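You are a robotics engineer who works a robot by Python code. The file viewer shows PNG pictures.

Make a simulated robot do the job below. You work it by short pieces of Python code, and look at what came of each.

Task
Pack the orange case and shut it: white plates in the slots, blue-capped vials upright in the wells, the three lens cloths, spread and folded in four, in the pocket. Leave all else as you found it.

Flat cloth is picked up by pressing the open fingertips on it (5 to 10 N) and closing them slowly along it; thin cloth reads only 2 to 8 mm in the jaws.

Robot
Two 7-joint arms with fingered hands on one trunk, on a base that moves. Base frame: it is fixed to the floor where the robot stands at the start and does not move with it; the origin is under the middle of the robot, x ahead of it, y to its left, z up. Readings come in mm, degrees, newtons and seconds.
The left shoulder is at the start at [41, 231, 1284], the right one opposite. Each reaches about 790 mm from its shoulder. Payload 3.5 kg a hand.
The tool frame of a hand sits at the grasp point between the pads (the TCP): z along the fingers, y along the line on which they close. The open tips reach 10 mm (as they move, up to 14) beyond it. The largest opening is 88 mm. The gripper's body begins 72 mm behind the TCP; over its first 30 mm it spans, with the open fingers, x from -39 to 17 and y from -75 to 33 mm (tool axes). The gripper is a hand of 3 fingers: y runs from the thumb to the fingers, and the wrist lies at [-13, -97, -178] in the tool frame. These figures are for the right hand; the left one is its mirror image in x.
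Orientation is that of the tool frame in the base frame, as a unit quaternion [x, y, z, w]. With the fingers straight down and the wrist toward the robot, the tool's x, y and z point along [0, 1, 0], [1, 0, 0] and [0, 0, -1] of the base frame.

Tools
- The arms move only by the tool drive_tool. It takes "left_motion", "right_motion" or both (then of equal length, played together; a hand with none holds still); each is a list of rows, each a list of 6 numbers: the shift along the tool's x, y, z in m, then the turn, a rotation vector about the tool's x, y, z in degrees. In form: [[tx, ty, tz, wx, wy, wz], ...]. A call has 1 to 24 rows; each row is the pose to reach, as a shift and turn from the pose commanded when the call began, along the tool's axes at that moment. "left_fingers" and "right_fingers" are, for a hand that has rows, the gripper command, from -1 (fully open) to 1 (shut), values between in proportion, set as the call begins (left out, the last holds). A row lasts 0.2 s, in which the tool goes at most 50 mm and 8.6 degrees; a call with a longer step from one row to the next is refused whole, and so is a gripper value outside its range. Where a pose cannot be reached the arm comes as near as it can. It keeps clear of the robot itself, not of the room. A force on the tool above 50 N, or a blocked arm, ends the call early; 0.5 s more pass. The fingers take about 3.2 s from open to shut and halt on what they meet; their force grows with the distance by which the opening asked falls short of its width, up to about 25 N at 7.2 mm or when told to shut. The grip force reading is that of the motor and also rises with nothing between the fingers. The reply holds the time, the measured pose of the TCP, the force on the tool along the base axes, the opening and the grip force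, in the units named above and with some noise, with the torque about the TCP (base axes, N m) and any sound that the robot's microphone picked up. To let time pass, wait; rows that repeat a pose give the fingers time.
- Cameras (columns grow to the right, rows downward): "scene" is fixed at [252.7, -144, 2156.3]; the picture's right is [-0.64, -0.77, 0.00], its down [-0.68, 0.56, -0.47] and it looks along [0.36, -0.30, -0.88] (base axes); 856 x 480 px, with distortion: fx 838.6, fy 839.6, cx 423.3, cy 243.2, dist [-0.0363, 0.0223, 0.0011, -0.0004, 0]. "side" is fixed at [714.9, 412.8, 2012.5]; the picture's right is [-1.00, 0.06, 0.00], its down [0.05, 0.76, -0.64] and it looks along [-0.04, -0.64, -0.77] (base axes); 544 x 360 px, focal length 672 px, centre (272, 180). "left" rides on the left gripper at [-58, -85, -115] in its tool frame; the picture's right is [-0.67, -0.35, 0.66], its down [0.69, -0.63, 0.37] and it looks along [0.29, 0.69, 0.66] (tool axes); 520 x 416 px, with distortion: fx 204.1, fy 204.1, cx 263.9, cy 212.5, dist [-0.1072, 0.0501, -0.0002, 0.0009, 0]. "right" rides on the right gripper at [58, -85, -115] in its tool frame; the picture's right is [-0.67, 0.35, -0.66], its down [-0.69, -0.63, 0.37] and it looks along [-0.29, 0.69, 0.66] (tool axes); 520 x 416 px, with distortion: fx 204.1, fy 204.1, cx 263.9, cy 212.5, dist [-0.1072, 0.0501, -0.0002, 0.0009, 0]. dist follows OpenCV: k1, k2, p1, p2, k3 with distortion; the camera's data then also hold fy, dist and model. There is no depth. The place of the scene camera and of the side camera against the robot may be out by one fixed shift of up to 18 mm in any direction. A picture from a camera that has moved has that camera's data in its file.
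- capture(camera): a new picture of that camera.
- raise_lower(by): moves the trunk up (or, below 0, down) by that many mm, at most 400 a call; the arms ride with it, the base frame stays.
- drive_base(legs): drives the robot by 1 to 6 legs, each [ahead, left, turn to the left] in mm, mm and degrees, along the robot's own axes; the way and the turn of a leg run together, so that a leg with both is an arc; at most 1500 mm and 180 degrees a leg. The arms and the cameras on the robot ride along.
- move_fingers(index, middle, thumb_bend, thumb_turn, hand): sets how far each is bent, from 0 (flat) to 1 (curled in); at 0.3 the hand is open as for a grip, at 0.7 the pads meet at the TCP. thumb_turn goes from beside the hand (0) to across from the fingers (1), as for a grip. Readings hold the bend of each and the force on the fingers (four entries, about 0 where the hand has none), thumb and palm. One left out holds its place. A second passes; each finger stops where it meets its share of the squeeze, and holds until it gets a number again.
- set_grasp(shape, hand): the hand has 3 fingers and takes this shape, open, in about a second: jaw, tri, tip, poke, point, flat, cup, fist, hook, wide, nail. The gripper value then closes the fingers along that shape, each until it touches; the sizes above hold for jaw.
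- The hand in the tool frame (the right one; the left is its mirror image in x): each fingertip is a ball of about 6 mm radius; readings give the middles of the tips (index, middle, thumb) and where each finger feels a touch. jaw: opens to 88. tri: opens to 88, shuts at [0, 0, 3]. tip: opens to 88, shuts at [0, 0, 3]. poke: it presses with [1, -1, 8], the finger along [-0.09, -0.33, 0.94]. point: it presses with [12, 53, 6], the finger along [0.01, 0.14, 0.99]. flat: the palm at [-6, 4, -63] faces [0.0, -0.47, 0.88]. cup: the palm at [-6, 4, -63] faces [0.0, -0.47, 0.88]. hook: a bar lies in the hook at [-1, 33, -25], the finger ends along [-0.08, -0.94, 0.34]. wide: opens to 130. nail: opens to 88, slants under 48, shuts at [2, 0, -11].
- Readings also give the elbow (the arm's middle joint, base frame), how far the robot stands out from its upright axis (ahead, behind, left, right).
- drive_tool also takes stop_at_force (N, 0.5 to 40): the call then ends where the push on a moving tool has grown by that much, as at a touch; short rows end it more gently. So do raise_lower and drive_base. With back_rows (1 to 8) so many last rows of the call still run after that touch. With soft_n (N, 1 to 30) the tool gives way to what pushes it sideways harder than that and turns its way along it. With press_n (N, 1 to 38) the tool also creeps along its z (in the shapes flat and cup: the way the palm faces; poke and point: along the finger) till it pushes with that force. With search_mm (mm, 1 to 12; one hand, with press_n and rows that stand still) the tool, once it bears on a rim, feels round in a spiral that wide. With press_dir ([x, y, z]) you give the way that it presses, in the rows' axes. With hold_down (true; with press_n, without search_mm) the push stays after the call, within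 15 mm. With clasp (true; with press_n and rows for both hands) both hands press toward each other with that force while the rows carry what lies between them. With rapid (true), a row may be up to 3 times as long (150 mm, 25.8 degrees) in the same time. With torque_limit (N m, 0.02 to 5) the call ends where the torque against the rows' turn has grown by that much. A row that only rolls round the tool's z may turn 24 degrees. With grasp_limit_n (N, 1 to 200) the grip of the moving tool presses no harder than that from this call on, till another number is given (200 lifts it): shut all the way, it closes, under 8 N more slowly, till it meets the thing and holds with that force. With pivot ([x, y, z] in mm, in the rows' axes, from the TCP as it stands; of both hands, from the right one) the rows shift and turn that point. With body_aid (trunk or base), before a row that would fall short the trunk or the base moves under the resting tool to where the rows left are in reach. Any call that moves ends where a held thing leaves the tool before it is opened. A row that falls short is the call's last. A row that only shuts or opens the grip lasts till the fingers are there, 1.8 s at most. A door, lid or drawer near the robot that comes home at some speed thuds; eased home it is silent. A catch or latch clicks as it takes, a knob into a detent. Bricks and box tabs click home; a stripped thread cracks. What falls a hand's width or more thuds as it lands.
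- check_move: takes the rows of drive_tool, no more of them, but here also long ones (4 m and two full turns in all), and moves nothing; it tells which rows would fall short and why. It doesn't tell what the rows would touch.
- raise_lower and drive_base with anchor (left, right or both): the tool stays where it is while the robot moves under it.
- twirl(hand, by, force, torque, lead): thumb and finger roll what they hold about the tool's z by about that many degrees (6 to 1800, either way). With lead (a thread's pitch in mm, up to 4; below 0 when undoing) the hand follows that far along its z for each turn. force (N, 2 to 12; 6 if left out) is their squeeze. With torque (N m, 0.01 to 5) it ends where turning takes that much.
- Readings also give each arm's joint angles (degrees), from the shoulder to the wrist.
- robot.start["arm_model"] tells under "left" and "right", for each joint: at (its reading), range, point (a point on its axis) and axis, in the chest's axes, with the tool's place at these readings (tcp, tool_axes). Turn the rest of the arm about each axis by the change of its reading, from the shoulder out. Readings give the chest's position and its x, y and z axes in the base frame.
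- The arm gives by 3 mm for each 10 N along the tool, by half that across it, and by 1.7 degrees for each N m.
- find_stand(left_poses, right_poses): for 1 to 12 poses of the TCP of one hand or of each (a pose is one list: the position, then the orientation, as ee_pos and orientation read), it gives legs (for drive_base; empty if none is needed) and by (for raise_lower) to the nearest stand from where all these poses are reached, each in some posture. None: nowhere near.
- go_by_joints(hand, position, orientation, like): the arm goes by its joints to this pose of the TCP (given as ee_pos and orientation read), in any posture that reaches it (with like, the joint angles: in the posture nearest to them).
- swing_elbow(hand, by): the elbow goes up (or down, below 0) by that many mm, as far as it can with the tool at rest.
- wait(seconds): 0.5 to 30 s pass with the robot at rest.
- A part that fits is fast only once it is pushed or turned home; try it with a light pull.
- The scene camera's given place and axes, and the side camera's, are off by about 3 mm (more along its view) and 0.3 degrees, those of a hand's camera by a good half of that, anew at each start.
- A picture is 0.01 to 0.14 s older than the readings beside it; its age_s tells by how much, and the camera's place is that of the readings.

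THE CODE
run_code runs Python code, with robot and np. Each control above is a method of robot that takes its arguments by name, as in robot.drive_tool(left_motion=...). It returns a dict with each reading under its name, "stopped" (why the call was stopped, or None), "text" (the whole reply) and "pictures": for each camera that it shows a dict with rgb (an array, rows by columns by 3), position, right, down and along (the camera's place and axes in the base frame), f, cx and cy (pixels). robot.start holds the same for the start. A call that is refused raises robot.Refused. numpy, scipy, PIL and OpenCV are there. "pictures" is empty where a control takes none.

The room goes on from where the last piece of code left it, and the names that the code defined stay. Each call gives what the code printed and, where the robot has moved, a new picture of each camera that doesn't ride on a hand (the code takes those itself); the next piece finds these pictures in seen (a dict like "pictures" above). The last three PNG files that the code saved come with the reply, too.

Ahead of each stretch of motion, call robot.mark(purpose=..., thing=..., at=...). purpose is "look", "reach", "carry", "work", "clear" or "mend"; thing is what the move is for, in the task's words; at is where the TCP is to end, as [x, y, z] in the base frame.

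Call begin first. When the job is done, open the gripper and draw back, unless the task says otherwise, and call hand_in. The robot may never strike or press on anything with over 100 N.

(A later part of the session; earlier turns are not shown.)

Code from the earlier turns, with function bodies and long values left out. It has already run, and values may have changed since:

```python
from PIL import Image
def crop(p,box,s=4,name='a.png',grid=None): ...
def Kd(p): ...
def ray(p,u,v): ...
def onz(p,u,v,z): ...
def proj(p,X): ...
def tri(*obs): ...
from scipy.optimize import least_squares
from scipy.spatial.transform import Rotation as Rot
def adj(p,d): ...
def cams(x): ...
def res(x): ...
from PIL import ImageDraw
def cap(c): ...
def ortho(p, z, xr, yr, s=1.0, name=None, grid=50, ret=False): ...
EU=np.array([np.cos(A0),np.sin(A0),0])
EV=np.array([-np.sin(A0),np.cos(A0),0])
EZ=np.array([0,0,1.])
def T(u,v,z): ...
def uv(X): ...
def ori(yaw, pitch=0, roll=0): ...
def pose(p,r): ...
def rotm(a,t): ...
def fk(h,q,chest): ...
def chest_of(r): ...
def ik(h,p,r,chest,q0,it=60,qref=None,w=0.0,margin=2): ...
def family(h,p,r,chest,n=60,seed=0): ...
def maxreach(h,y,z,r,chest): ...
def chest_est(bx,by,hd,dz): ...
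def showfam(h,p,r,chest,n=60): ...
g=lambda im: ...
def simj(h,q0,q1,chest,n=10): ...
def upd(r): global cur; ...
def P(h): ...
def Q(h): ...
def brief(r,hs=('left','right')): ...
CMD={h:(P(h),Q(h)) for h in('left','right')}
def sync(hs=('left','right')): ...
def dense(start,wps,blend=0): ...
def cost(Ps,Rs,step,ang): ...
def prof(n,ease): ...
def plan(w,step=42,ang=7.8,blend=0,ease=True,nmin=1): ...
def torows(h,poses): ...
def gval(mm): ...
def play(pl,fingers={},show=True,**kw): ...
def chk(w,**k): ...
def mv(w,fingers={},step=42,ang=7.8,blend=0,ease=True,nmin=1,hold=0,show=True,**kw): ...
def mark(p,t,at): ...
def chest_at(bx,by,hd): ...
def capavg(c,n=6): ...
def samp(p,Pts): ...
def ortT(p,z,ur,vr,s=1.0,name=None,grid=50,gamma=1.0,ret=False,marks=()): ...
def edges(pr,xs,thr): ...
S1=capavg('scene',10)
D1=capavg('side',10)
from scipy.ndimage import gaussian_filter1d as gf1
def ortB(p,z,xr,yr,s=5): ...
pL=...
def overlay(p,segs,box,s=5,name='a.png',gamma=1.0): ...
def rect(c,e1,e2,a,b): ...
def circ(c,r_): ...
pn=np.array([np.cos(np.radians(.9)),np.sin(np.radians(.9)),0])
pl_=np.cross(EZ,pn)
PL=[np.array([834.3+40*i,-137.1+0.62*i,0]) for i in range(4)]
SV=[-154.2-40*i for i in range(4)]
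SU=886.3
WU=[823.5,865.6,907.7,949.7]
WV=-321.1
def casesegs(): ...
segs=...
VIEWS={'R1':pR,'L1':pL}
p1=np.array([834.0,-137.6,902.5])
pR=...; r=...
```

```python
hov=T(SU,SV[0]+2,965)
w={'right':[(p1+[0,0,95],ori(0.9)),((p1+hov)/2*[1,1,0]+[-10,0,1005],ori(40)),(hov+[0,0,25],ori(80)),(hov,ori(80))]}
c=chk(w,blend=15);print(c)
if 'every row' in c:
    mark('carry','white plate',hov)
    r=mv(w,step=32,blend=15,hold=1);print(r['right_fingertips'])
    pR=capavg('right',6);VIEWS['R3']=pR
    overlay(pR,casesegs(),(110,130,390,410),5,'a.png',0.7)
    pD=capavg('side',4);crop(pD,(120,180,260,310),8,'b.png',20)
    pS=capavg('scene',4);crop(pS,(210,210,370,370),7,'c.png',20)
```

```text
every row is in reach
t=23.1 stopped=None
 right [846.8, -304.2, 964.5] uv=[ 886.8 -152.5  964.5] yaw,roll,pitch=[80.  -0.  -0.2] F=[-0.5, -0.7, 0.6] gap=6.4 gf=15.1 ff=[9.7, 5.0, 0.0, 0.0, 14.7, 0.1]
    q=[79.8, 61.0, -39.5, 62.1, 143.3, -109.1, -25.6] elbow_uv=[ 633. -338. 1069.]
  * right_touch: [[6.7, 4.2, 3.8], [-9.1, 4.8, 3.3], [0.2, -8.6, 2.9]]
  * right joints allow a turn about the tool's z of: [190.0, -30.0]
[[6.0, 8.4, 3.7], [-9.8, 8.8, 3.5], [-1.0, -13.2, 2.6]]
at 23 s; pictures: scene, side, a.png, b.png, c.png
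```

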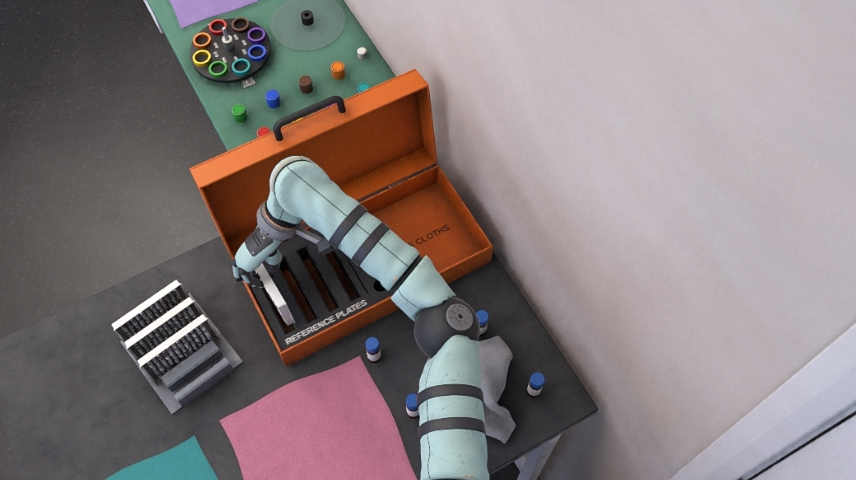

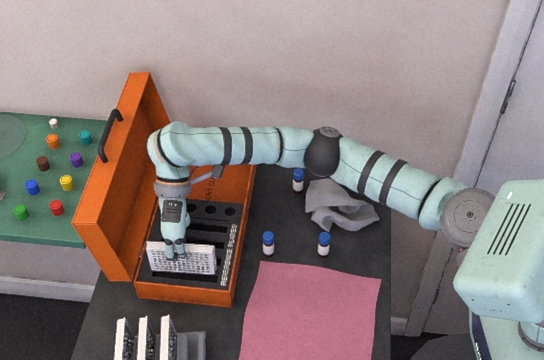

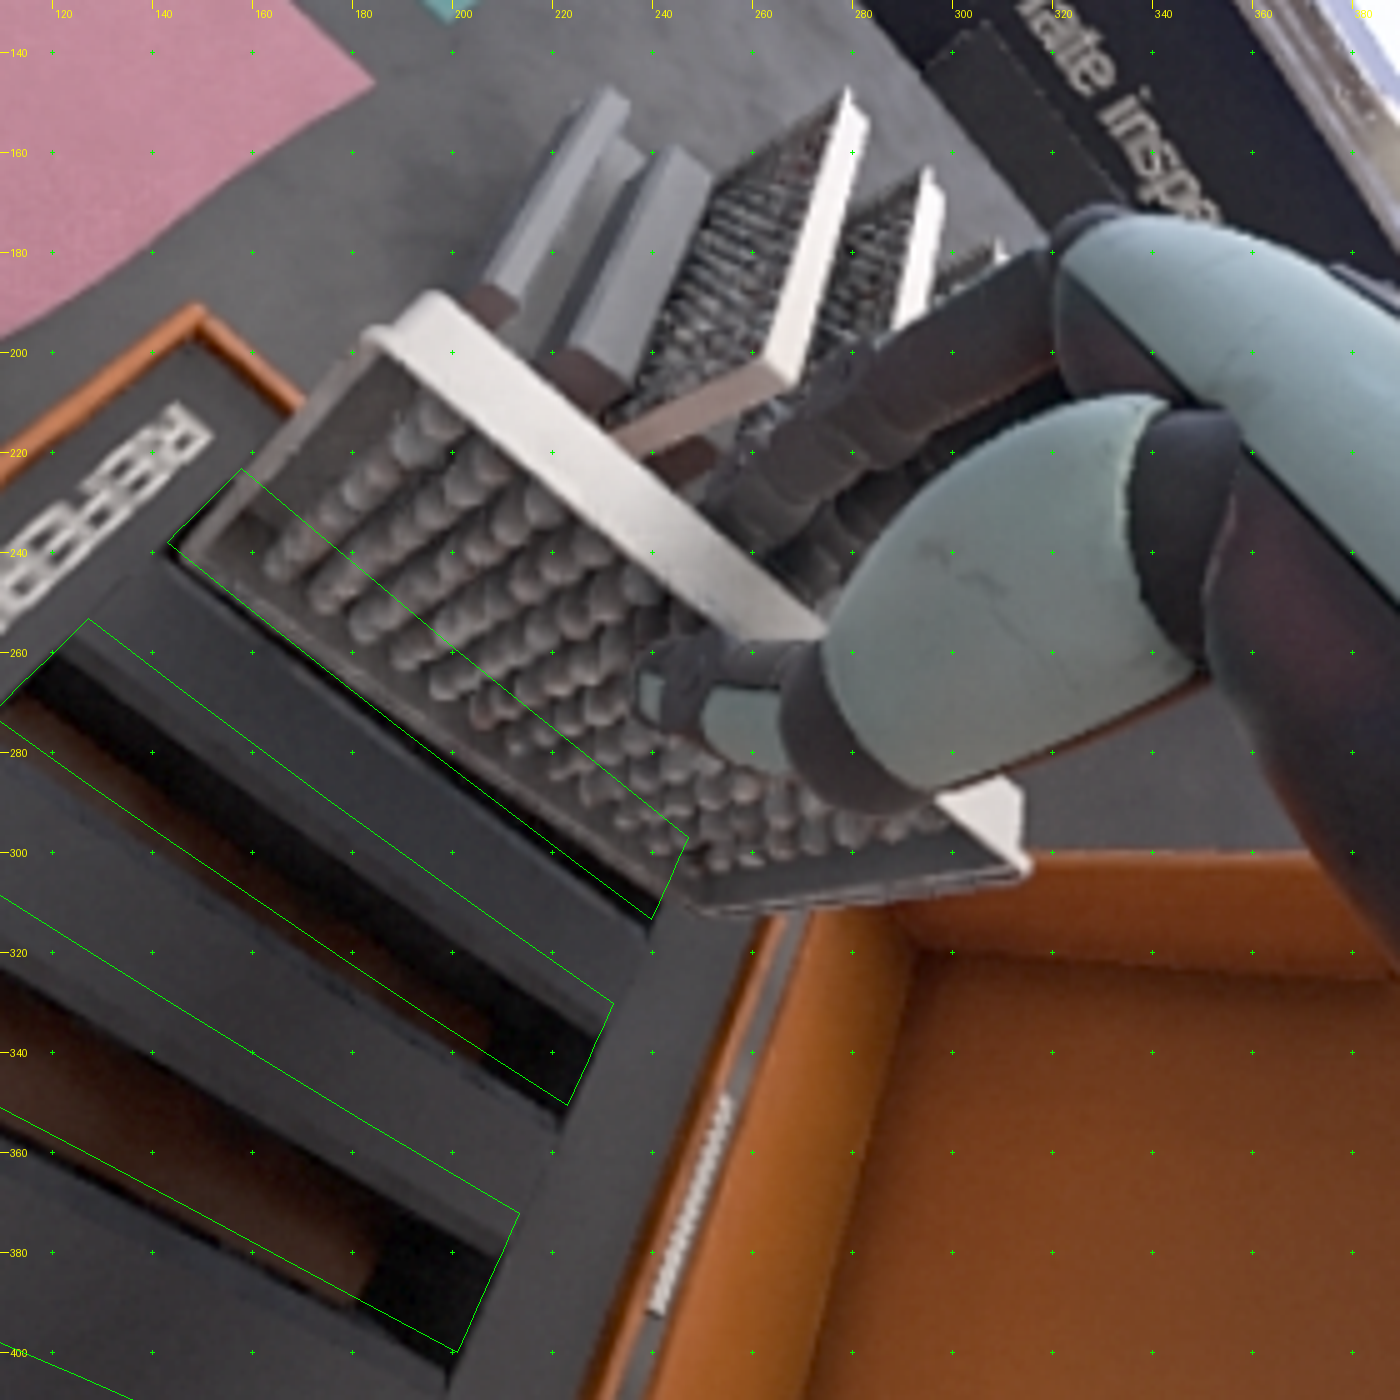

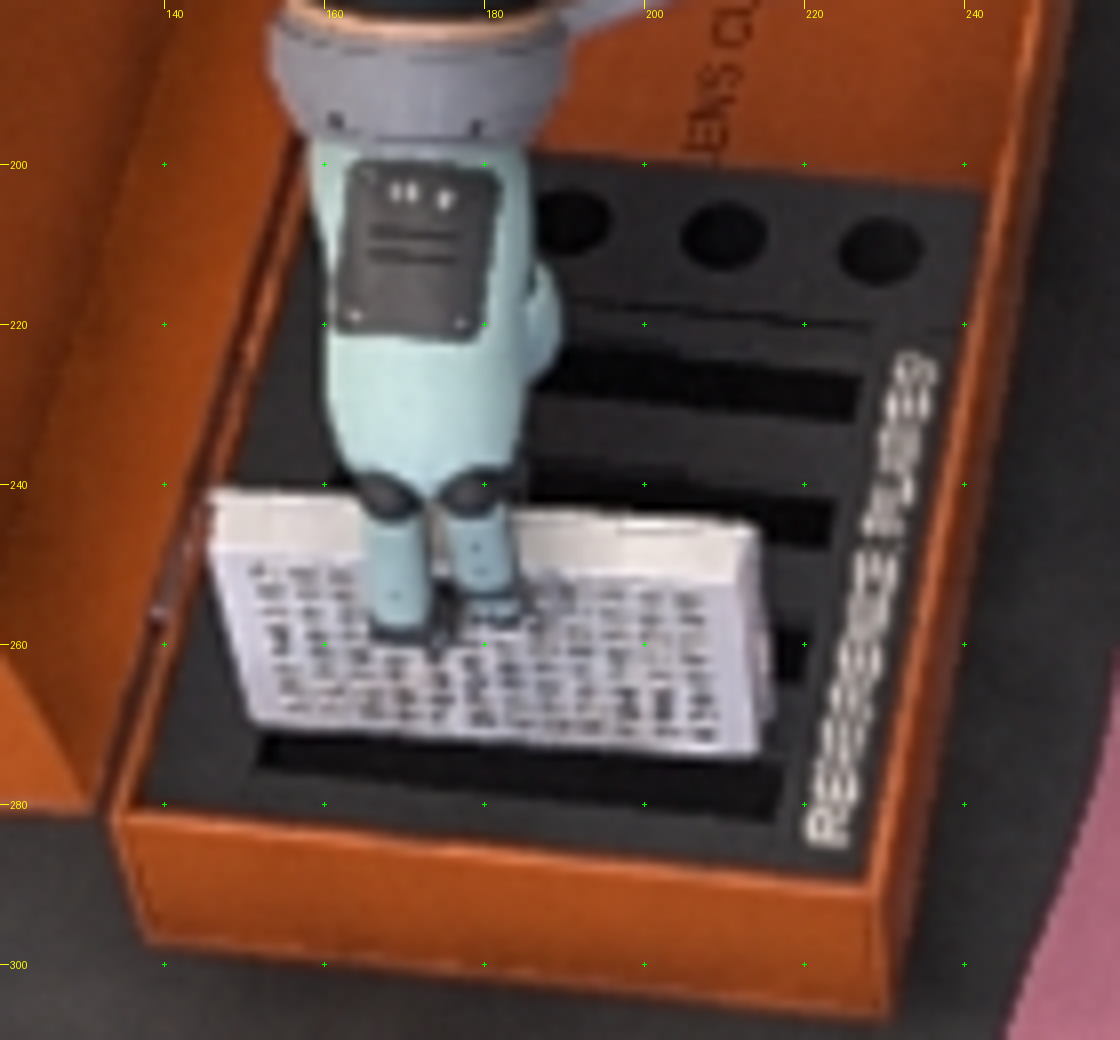

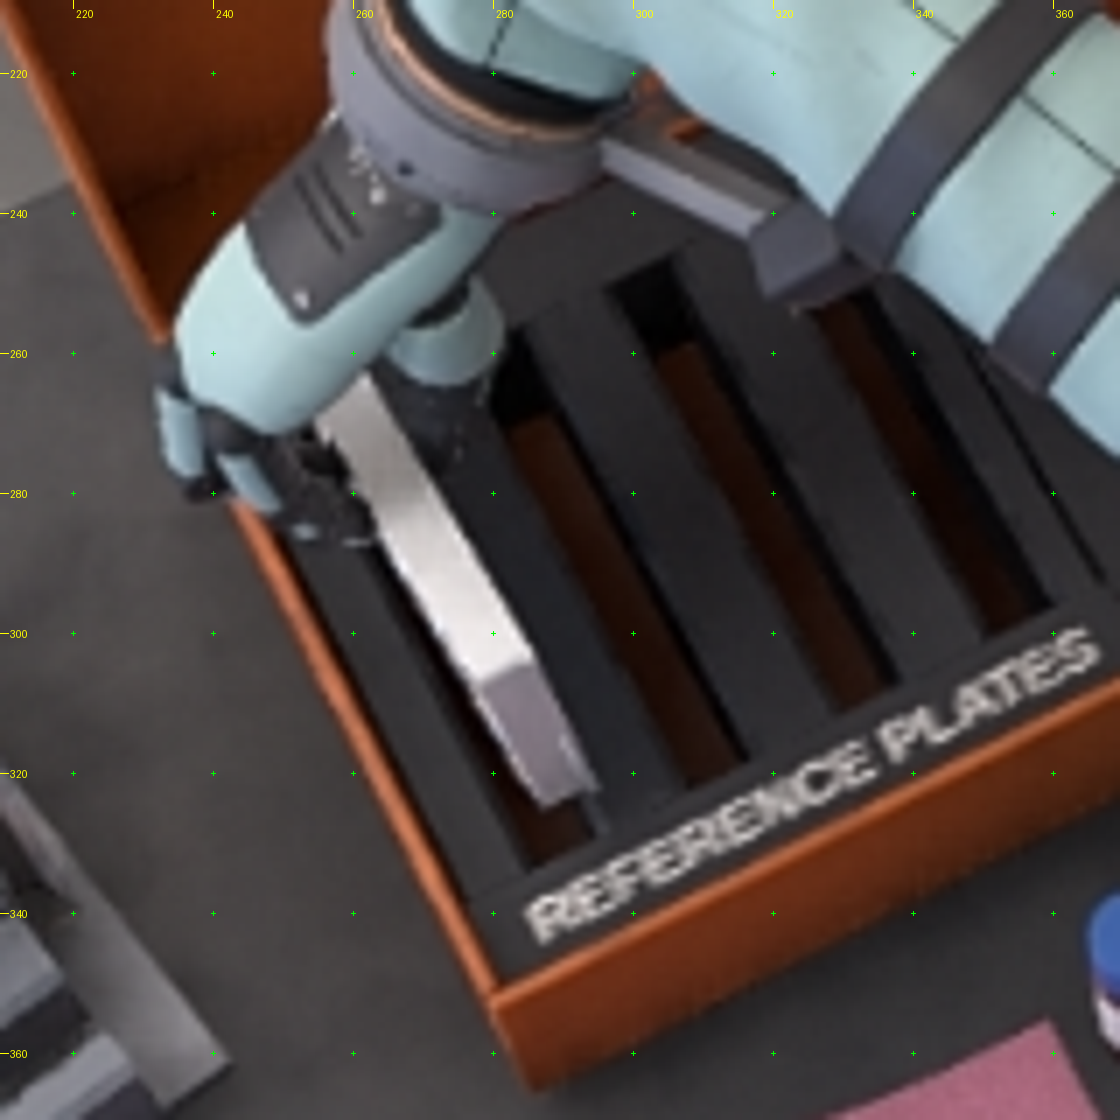

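```python
ortT(pR,874,(780,990),(-370,-110),4,'a.png',20,0.5)
o,us,vs=ortT(pR,874,(780,990),(-370,-110),5,ret=True);G=255*(np.clip(o[...,1],0,255)/255)**.5
for a,b in((830,850),(870,900),(934,945)): print('v',a,edges(gf1(G[(us>a)&(us<b)].mean(0),2),vs,3))
for v0 in(-195,-235): print('u',v0,edges(gf1(G[:,abs(vs-v0)<3].mean(1),2),us,4))
crop((255*(pR['rgb']/255.)**.7).astype('u1'),(135,175,215,255),14,'b.png',10)
crop((255*(pR['rgb']/255.)**.7).astype('u1'),(225,265,325,325),14,'c.png',10)
```

```text
v 830 [(-118.2, 1), (-120.8, -1), (-123.6, -1), (-126.2, 1), (-133.8, 1), (-136.4, -1), (-140.8, 1), (-150.8, 1), (-153.2, -1), (-161.2, -1), (-165.4, 1), (-167.0, -1), (-169.2, 1), (-187.2, 1), (-191.2, 1), (-192.8, -1), (-195.4, 1), (-196.8, 1), (-199.2, -1), (-202.2, -1), (-207.0, -1), (-210.0, -1), (-227.8, 1), (-231.2, 1), (-236.6, -1), (-238.2, -1), (-240.0, -1), (-245.8, 1), (-247.2, -1), (-250.4, -1), (-268.4, 1), (-271.0, 1), (-277.4, 1)]
v 870 [(-115.6, 1), (-119.6, -1), (-124.2, 1), (-127.4, -1), (-131.4, 1), (-134.6, -1), (-137.8, 1), (-141.0, -1), (-143.8, 1), (-146.6, -1), (-148.8, 1), (-152.0, -1), (-154.4, 1), (-159.0, -1), (-163.2, 1), (-167.0, -1), (-169.4, 1), (-187.4, 1), (-191.2, 1), (-195.4, 1), (-197.8, 1), (-199.4, -1), (-202.6, -1), (-204.0, -1), (-207.2, -1), (-210.0, -1), (-228.0, 1), (-231.2, 1), (-235.0, -1), (-238.0, -1), (-239.4, -1), (-240.6, -1), (-245.8, 1), (-247.2, -1), (-250.6, -1), (-268.4, 1), (-271.0, 1), (-273.0, 1)]
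v 934 [(-120.0, 1), (-124.8, -1), (-129.4, 1), (-132.2, -1), (-135.2, 1), (-139.0, -1), (-141.6, 1), (-147.2, 1), (-149.6, -1), (-152.0, 1), (-156.4, -1), (-160.6, 1), (-162.8, -1), (-165.0, 1), (-167.0, -1), (-169.8, 1), (-187.6, 1), (-189.4, -1), (-191.4, 1), (-197.2, 1), (-201.6, -1), (-205.6, 1), (-207.2, -1), (-209.0, 1), (-210.4, -1), (-228.0, 1), (-231.4, 1), (-236.2, -1), (-238.8, 1), (-247.0, -1), (-250.6, -1), (-257.4, 1), (-258.2, 1)]
u -195 [(987.2, 1), (982.6, 1), (978.6, -1), (952.4, 1), (943.2, 1), (929.8, 1), (925.8, -1), (910.8, 1), (822.8, 1), (821.2, -1), (814.6, 1), (813.0, -1), (811.0, 1), (808.8, -1), (806.8, 1), (804.6, -1), (802.6, 1), (801.0, -1), (795.6, 1), (793.4, -1), (790.0, 1), (788.4, -1)]
u -235 [(986.4, -1), (982.8, 1), (978.6, -1), (952.2, 1), (905.2, -1), (821.0, -1), (812.8, -1), (802.8, 1), (795.4, 1), (793.6, -1), (789.8, 1), (788.4, -1), (781.4, 1)]
at 23 s; pictures: a.png, b.png, c.png
```

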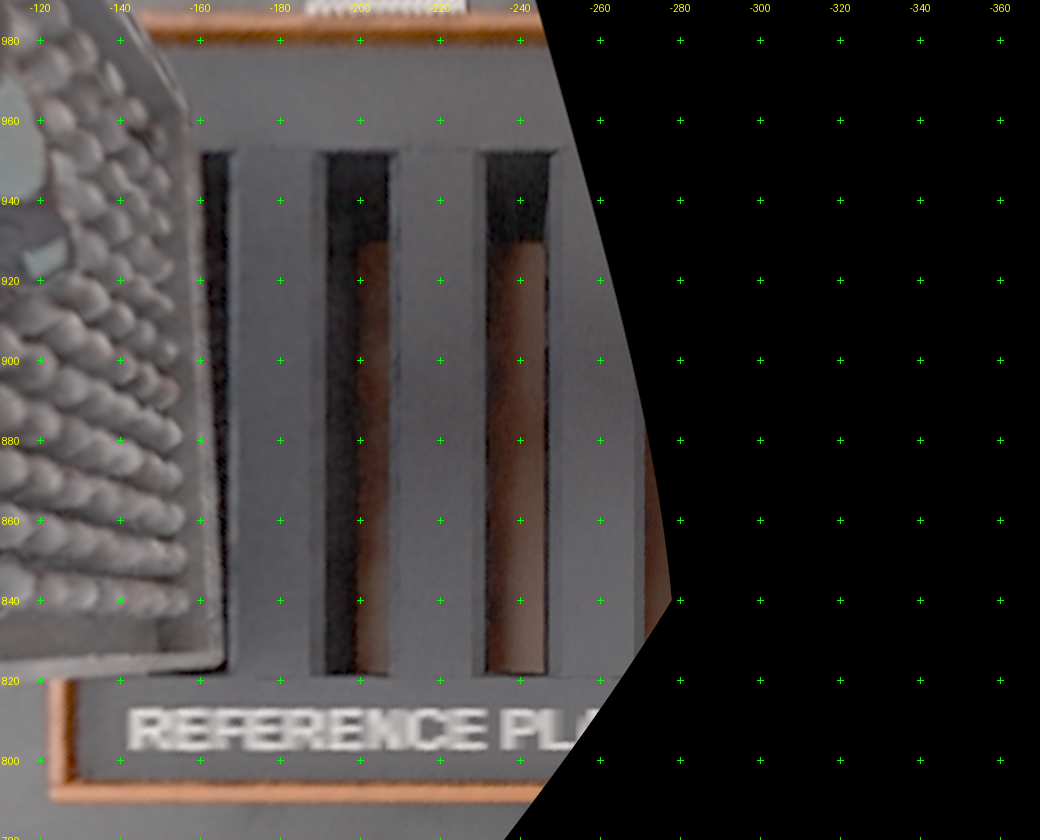

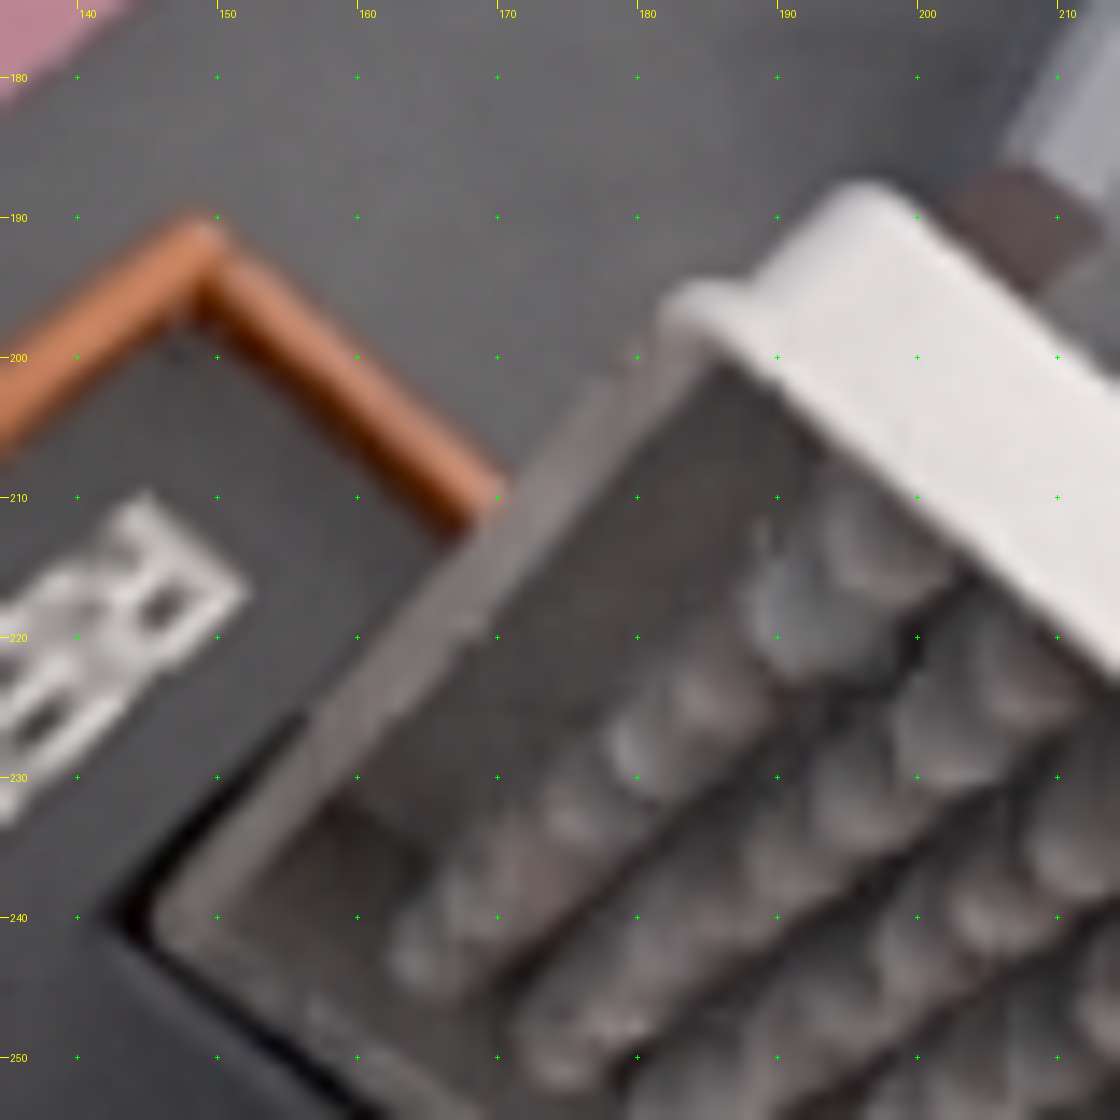

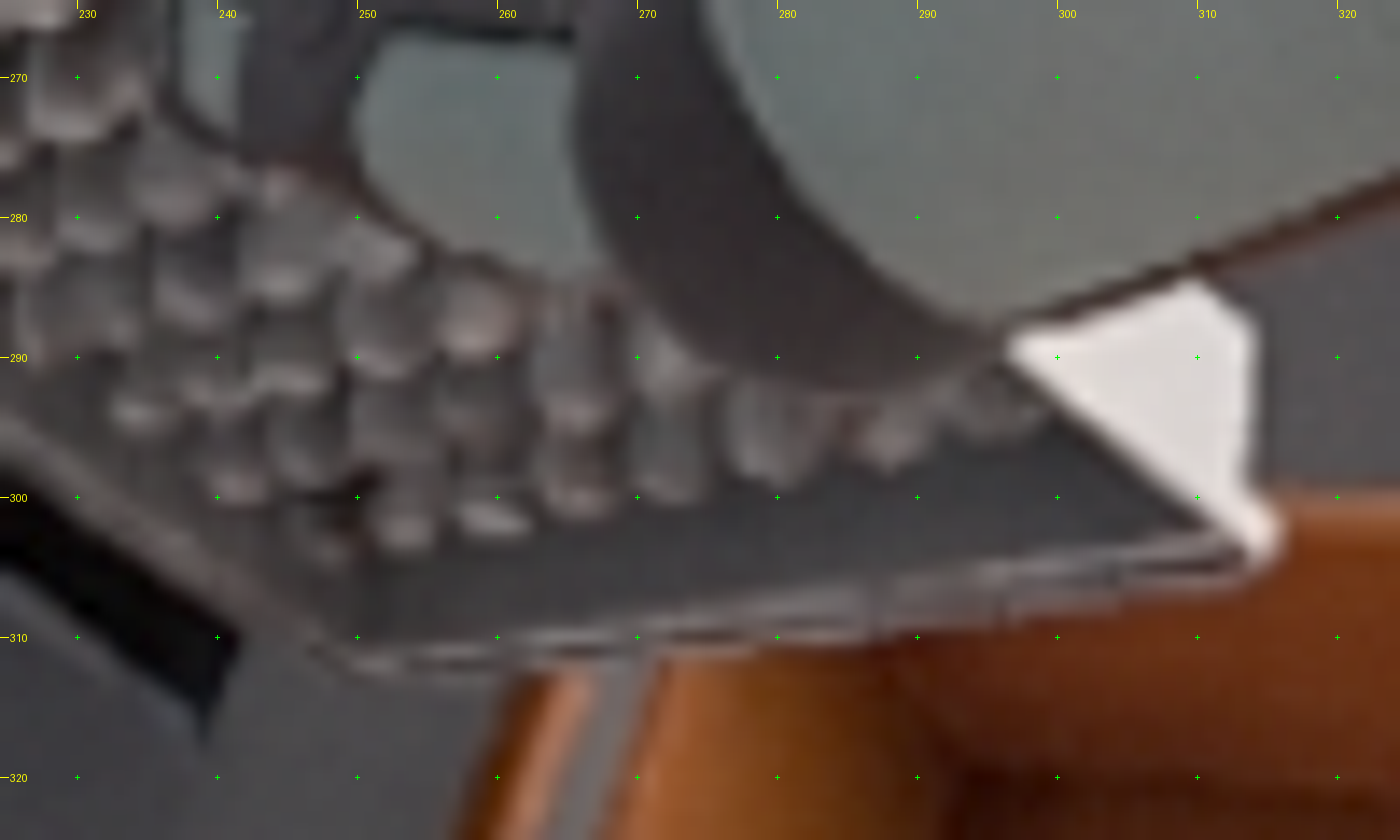

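```python
# plate frame: a along length (far +), n toward the finger side, z up; origin at centre
def platept(k,bl=61.8,bh=40.7):
    a=1 if k[1]=='f' else -1;z=1 if k[2]=='t' else -1
    return np.array([a*63.9,-7.2,z*42.75]) if k[0]=='F' else np.array([a*bl,7.2,z*bh])
BT=np.array([EU,EV,EZ]).T
def plateW(x_,k): return BT@(x_[:3]+Rot.from_rotvec(np.radians(x_[3:6])).apply(platept(k,*x_[6:8])))
def fitplate(ob,shiftR=False,x0=(886,-154,930)):
    def rs(x_):
        r_=[]
        for nm,p,d in ob:
            pp=adj(p,np.r_[BT@x_[8:11],0,0,0]) if (nm=='R' and shiftR) else p
            for k,a in d.items(): r_+=list((proj(pp,plateW(x_,k))-a)/(0.5))
        return np.r_[r_,(x_[6]-61.8)/0.7,(x_[7]-40.7)/0.7,x_[8:11]/10]
    s=least_squares(rs,np.r_[x0,0,0,0,61.8,40.7,0,0,0]);x_=s.x
    Rm=Rot.from_rotvec(np.radians(x_[3:6]));bot=x_[:3]+Rm.apply([0,0,-42.75])
    print('centre',x_[:3].round(1),'rot(u,v,z)',np.round(x_[3:6],2).tolist(),'body',x_[6:8],'shift',x_[8:11],'bottom',bot.round(1),'rms',round(np.sqrt(np.mean(s.fun**2))*.5,2))
    return x_
oR={'Fnt':(182.0,197.3),'Fft':(315.0,305.5),'Fnb':(144.5,241.0),'Ffb':(249.3,312.8),'Bnt':(195.8,186.7),'Bft':(314.2,287.7)}
oD={'Bft':(145.5,248),'Bnt':(211.8,252.6),'Bfb':(151,269.8),'Bnb':(214.5,274.1),'Fft':(145.4,240.5),'Fnt':(214.1,244.9)}
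oS={'Bnt':(277.8,307.1),'Fnt':(285.5,303.4),'Bnb':(287.1,324.9),'Fnb':(294.8,322.4)}
xa=fitplate([('D',pD,oD),('S',pS,oS)])
xb=fitplate([('R',pR,oR)])
xc=fitplate([('D',pD,oD),('S',pS,oS),('R',pR,oR)],True)
print(uv(P('right')),uv(pR['position']),Q('right').inv().apply(pR['position']-P('right')))
```

```text
centre [ 887.2 -154.3  932.7] rot(u,v,z) [-2.69, -1.24, 3.18] body [61.7 40.6] shift [0. 0. 0.] bottom [ 888.2 -156.3  890. ] rms 0.33
centre [ 887.3 -159.   932.6] rot(u,v,z) [-2.11, -0.48, 3.19] body [62. 41.] shift [0. 0. 0.] bottom [ 887.7 -160.5  889.9] rms 0.16
centre [ 887.3 -154.5  932.2] rot(u,v,z) [-2.32, -0.76, 2.98] body [61.9 40.8] shift [-0.1  4.4 -0.2] bottom [ 887.9 -156.3  889.5] rms 0.35
[ 886.8 -152.5  964.5] [ 828.5 -238.3 1081.1] [  58.3  -86.2 -116.3]
at 23 s; pictures: none, as the robot has not moved
```

```python
def align(cen,rv,tgt):
    # TCP pose that brings a held thing (centre cen, rotation rv, table frame) upright to tgt
    dR=Rot.from_rotvec(BT@np.radians(rv)).inv()
    return BT@np.array(tgt,float)+dR.apply(P('right')-BT@np.array(cen)),dR*Q('right')
pa,ra=align([887.3,-154.5,932.3],[-2.25,-0.6,3.1],[886.4,-154.6,922])
pb=pa-[0,0,922-863]
mark('carry','white plate',pb)
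mv({'right':[(pa,ra)]},step=8,nmin=3,show=False)
r=mv({'right':[(pb,ra)]},step=5,ease=False,stop_at_force=7);print(r['right_fingertips'])
pR=capavg('right',3);crop(g(pR['rgb']),(110,130,390,410),4,'a.png',20)
pD=capavg('side',3);crop(pD,(120,190,260,320),7,'b.png',20)
```

```text
t=27.8 stopped=stopped in row 12 (right hand): the force on the tool changed by as much as was asked; the commanded pose now lies on the row's line, as far along as the tool got
 right [845.8, -305.1, 901.7] uv=[ 885.9 -153.6  901.7] yaw,roll,pitch=[76.9  0.6  1.9] F=[-2.0, 1.4, 2.4] gap=6.4 gf=14.8 ff=[10.8, 5.3, 0.1, 0.0, 16.1, 0.0]
    q=[70.7, 59.7, -36.8, 64.5, 137.3, -99.7, -30.7] elbow_uv=[ 623. -347. 1032.]
  * right_touch: [[5.6, 5.8, 3.3], [-9.6, 5.0, 3.7], [1.7, -8.8, 2.7]]
  * right joints allow a turn about the tool's z of: [160.0, -40.0]
  * stopped in row 12 (right hand): the force on the tool changed by as much as was asked; the commanded pose now lies on the row's line, as far along as the tool got
[[6.0, 8.4, 3.7], [-9.8, 8.8, 3.5], [1.1, -13.2, 3.4]]
at 28 s; pictures: scene, side, a.png, b.png
```

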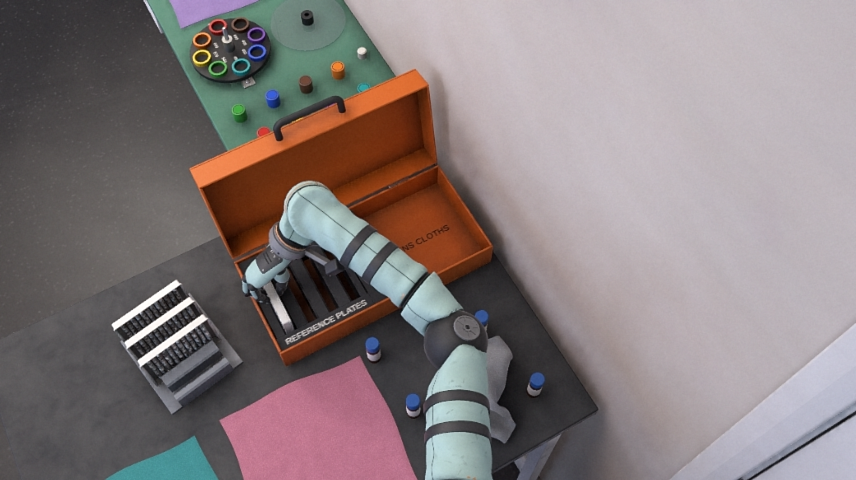

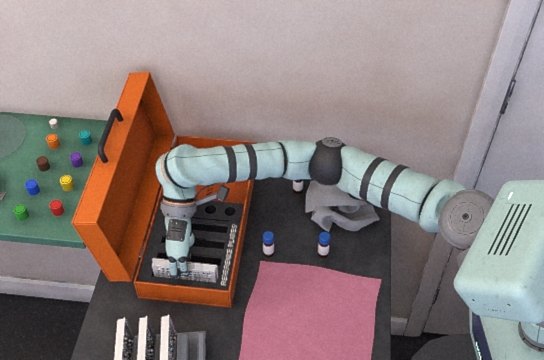

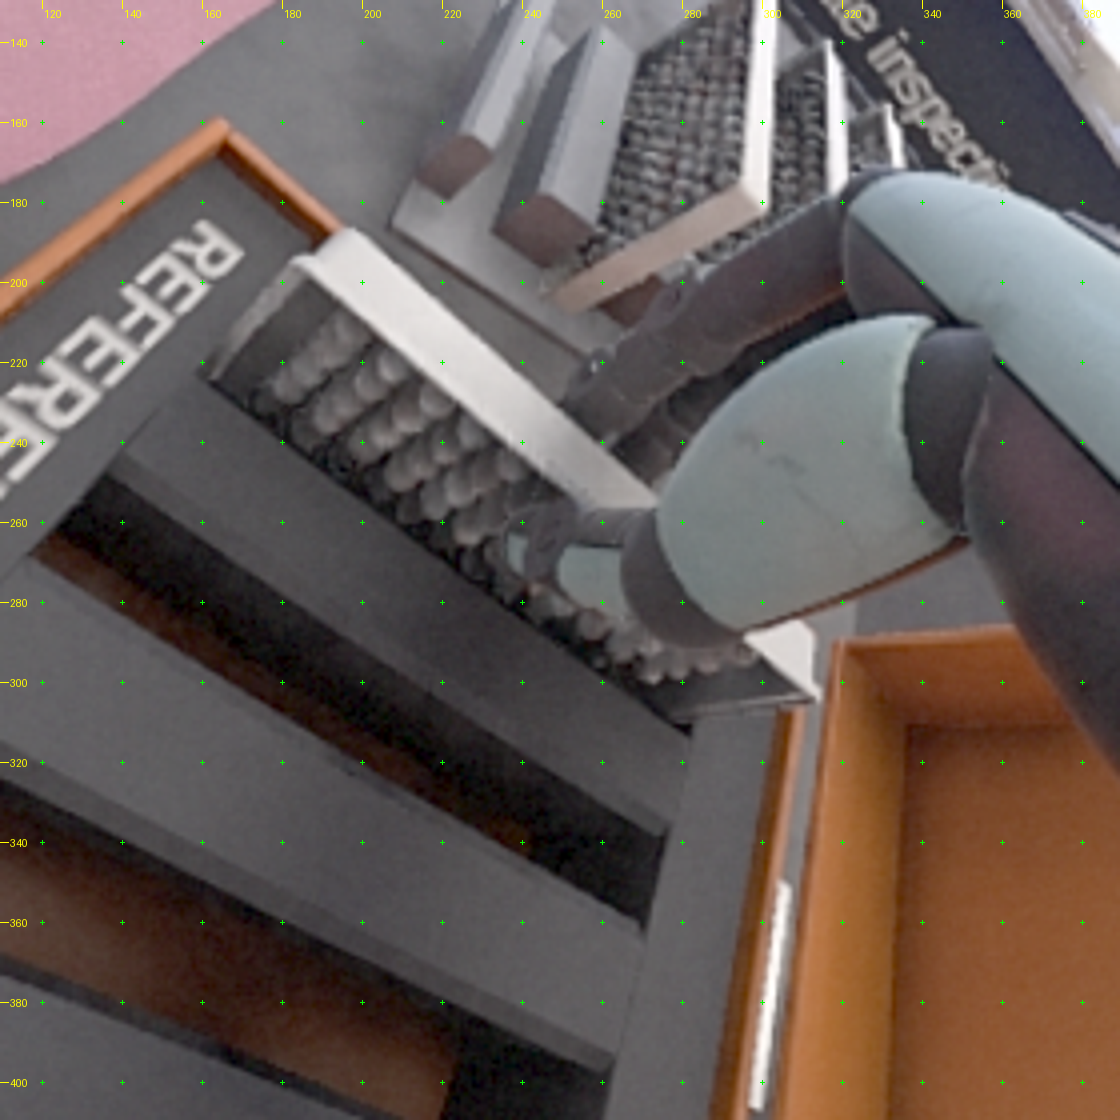

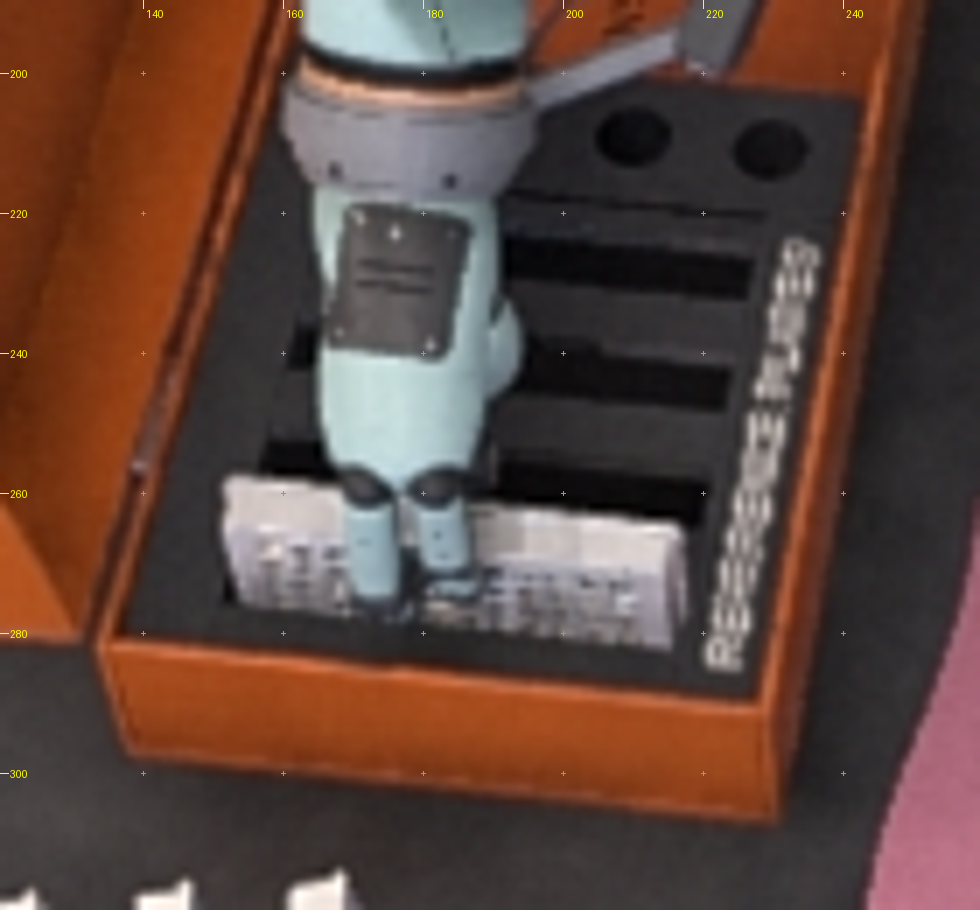

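```python
def next_plate(i,hovp,hovr):
    pg=PL[i]+[0.3,-0.4,904.0]
    p0,r0=CMD['right']
    mark('clear','white plate',p0+[0,0,35])
    play({'right':[CMD['right']]*2},{'right':gval(22.5)},show=False)
    mark('reach','white plate',pg)
    w={'right':[(p0+[0,0,42],r0),((p0+pg)/2*[1,1,0]+[0,0,955],ori(38)),(pg+[0,0,42],ori(0.9)),(pg+[0,0,14],ori(0.9))]}
    r=mv(w,step=35,blend=14,show=False)
    if r['stopped']: return brief(r)
    r=mv({'right':[(pg,ori(0.9))]},step=6,ease=False,stop_at_force=7)
    if r['stopped']: return
    r=play({'right':[CMD['right']]*3},{'right':1.0},grasp_limit_n=15)
    if r['stopped'] or r['right_finger_gap']<4: return
    mark('carry','white plate',hovp)
    w={'right':[(pg+[0,0,98],ori(0.9)),((pg+hovp)/2*[1,1,0]+[-10,0,1012],ori(40)),(hovp*[1,1,0]+[0,0,1005],hovr),(hovp,hovr)]}
    r=mv(w,step=32,blend=15,hold=1);print(r['right_fingertips'])
def platepics(i):
    global pR,pD,pS
    pR=capavg('right',6);pD=capavg('side',4);pS=capavg('scene',4)
    G=(255*(pR['rgb']/255.)**.7).astype('u1')
    a=crop(G,(135,175,215,255),10,None,10);b=crop(G,(235,265,325,325),10,None,10)
    im=Image.new('RGB',(1700,800));im.paste(a,(0,0));im.paste(b,(800,0));im.save('a.png')
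    y0=230-int(17*i);crop(pD,(135+3*i,y0,235+3*i,y0+60),12,'b.png',10)
    ortT(pR,874,(780,990),(SV[i]-100,SV[i]+50),4,'c.png',20,0.5)
HOV0=(pa+[0,0,10],ra)
next_plate(1,HOV0[0]-40*EV,ra);platepics(1)
```

```text
t=33.4 stopped=None
 right [874.4, -136.6, 904.3] uv=[884.8  17.3 904.3] yaw,roll,pitch=[ 0.9  0.  -0. ] F=[-2.6, 0.0, 1.5] gap=20.4 gf=0.1 ff=[0.0, 2.6, 0.0, 0.0, 0.0, 0.0]
    q=[87.4, 49.3, -62.9, 90.9, 80.2, -89.5, 87.7] elbow_uv=[ 661. -271. 1065.]
  * right_touch: [None, [-10.0, 35.0, -5.8], None]
  * right joints allow a turn about the tool's z of: [100.0, -110.0]
t=35.0 stopped=None
 right [875.1, -136.7, 903.5] uv=[885.5  17.3 903.5] yaw,roll,pitch=[ 0.9  0.1 -0.1] F=[-0.1, 0.0, 0.4] gap=10.0 gf=15.4 ff=[8.9, 4.1, 0.0, 0.1, 13.0, 0.0]
    q=[87.4, 49.3, -62.9, 90.8, 80.2, -89.5, 87.7] elbow_uv=[ 661. -271. 1065.]
  * left_mean force: [2.89, 1.61, -2.28]
  * right_mean force: [-0.63, 0.33, 0.75]
  * right_touch: [[4.2, 7.0, 2.8], [-10.5, 6.9, 2.9], [0.1, -8.3, 2.7]]
  * right joints allow a turn about the tool's z of: [100.0, -110.0]
t=38.5 stopped=None
 right [839.6, -345.8, 963.3] uv=[ 886.9 -194.8  963.3] yaw,roll,pitch=[76.7  0.7  2.2] F=[-2.0, 0.2, 0.0] gap=9.6 gf=15.5 ff=[8.8, 4.5, 0.0, 0.1, 13.4, 0.0]
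    q=[75.3, 63.7, -33.5, 60.2, 144.7, -111.7, -26.1] elbow_uv=[ 621. -356. 1062.]
  * right_touch: [[3.7, 8.0, 3.1], [-9.8, 6.9, 3.2], [0.1, -8.0, 1.7]]
  * right joints allow a turn about the tool's z of: [190.0, -30.0]
[[4.7, 10.3, 2.7], [-10.1, 11.2, 2.9], [-0.6, -10.5, 2.2]]
at 38 s; pictures: scene, side, a.png, b.png, c.png
```

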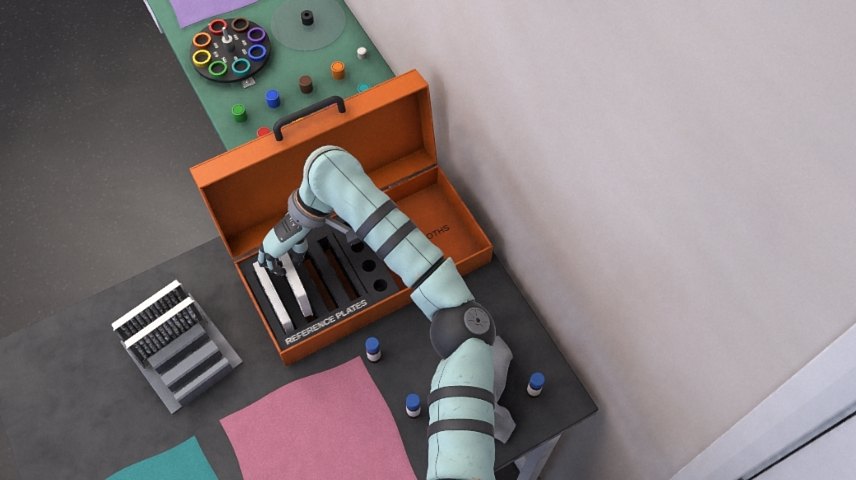

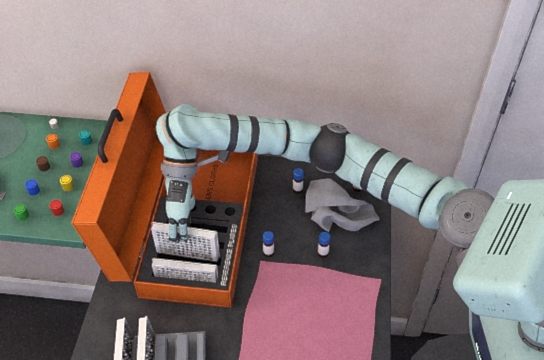

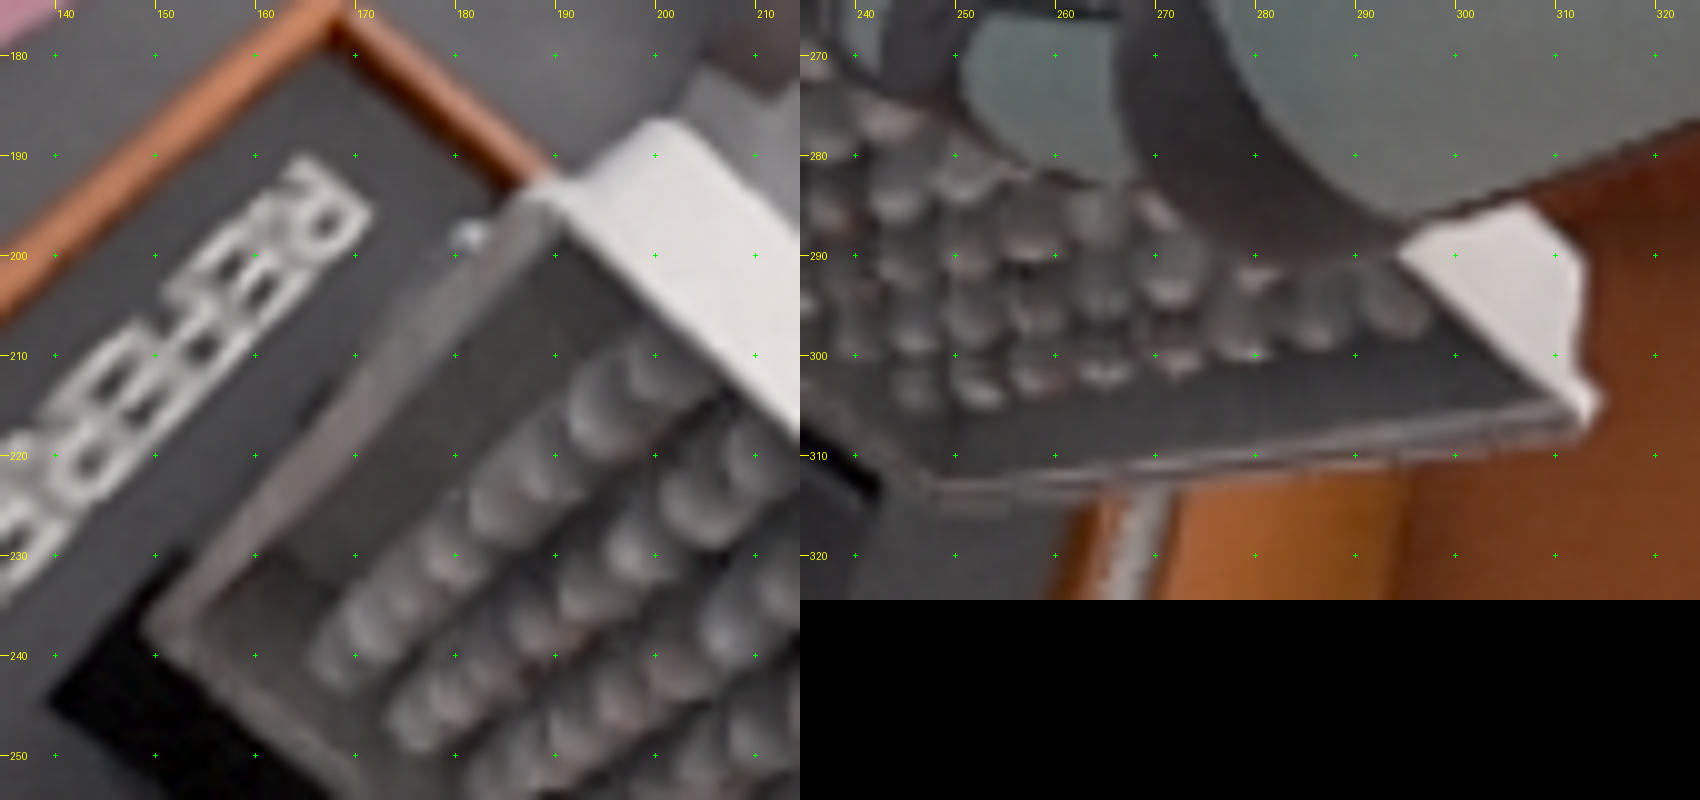

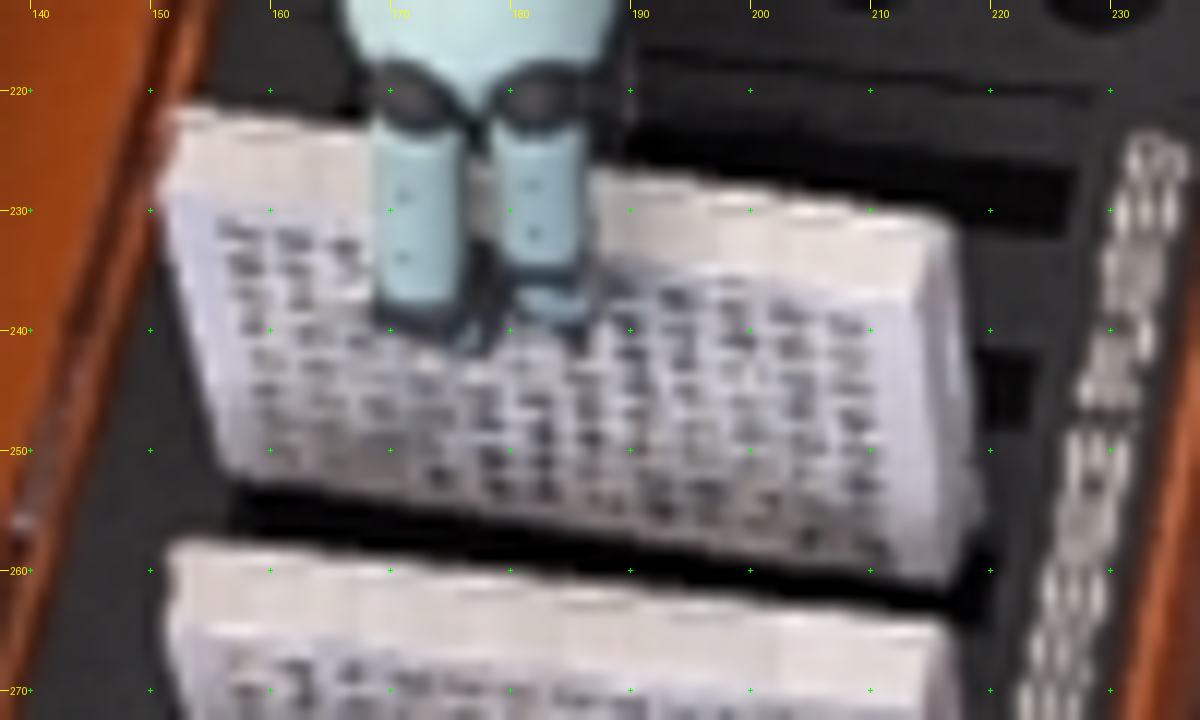

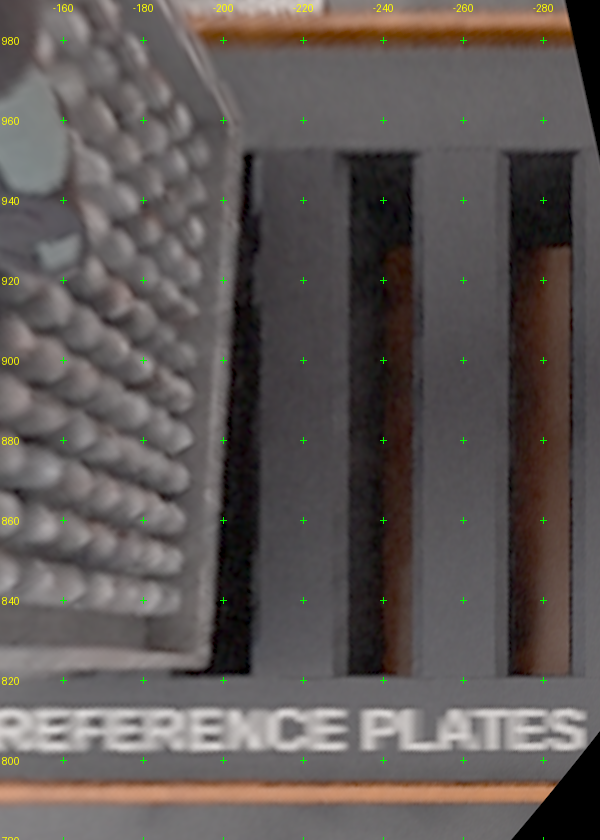

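```python
oR={'Fnt':(186.0,193.7),'Fft':(313.3,308),'Fnb':(148,237.3),'Ffb':(247.3,314.3),'Bnt':(200.5,185.7),'Bft':(313,290.3)}
oD={'Bft':(150.5,228.5),'Bnt':(213.5,237.8),'Bfb':(156,251.5),'Bnb':(216.5,261.5),'Fft':(151,221),'Fnt':(216.3,230)}
xb=fitplate([('R',pR,oR)])
xc=fitplate([('D',pD,oD),('R',pR,oR)],True)
def slotedges(p,i):
    o,us,vs=ortT(p,874,(780,990),(-370,-110),5,ret=True);G=255*(np.clip(o[...,1],0,255)/255)**.5
    for a,b in((830,850),(934,945)): print('v',a,[e for e in edges(gf1(G[(us>a)&(us<b)].mean(0),2),vs,8) if e[0]<SV[i]-8])
    print('u',edges(gf1(G[:,abs(vs-SV[i]+41)<3].mean(1),2),us,10))
slotedges(pR,1)
```

```text
centre [ 887.4 -198.3  930. ] rot(u,v,z) [0.43, 0.34, -3.06] body [61.5 41. ] shift [0. 0. 0.] bottom [ 887.1 -198.   887.3] rms 0.19
centre [ 887.8 -193.   930.4] rot(u,v,z) [0.27, 0.18, -3.24] body [61.6 40.7] shift [0.3 5.2 0.5] bottom [ 887.7 -192.8  887.6] rms 0.31
v 830 [(-207.0, -1), (-209.0, -1), (-231.2, 1), (-240.2, -1), (-244.0, -1), (-247.2, -1), (-249.8, -1), (-267.8, 1), (-271.2, 1), (-278.4, -1), (-286.2, 1), (-287.4, -1), (-298.6, 1), (-301.4, -1), (-311.8, 1)]
v 934 [(-204.4, 1), (-206.8, -1), (-231.6, 1), (-247.2, -1), (-268.0, 1), (-271.6, 1), (-287.0, -1), (-290.6, -1), (-296.4, 1)]
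u [(983.2, 1), (978.6, -1), (952.0, 1), (821.2, -1), (812.6, -1), (802.6, 1), (795.2, 1), (793.4, -1), (790.0, 1)]
at 38 s; pictures: none, as the robot has not moved
```

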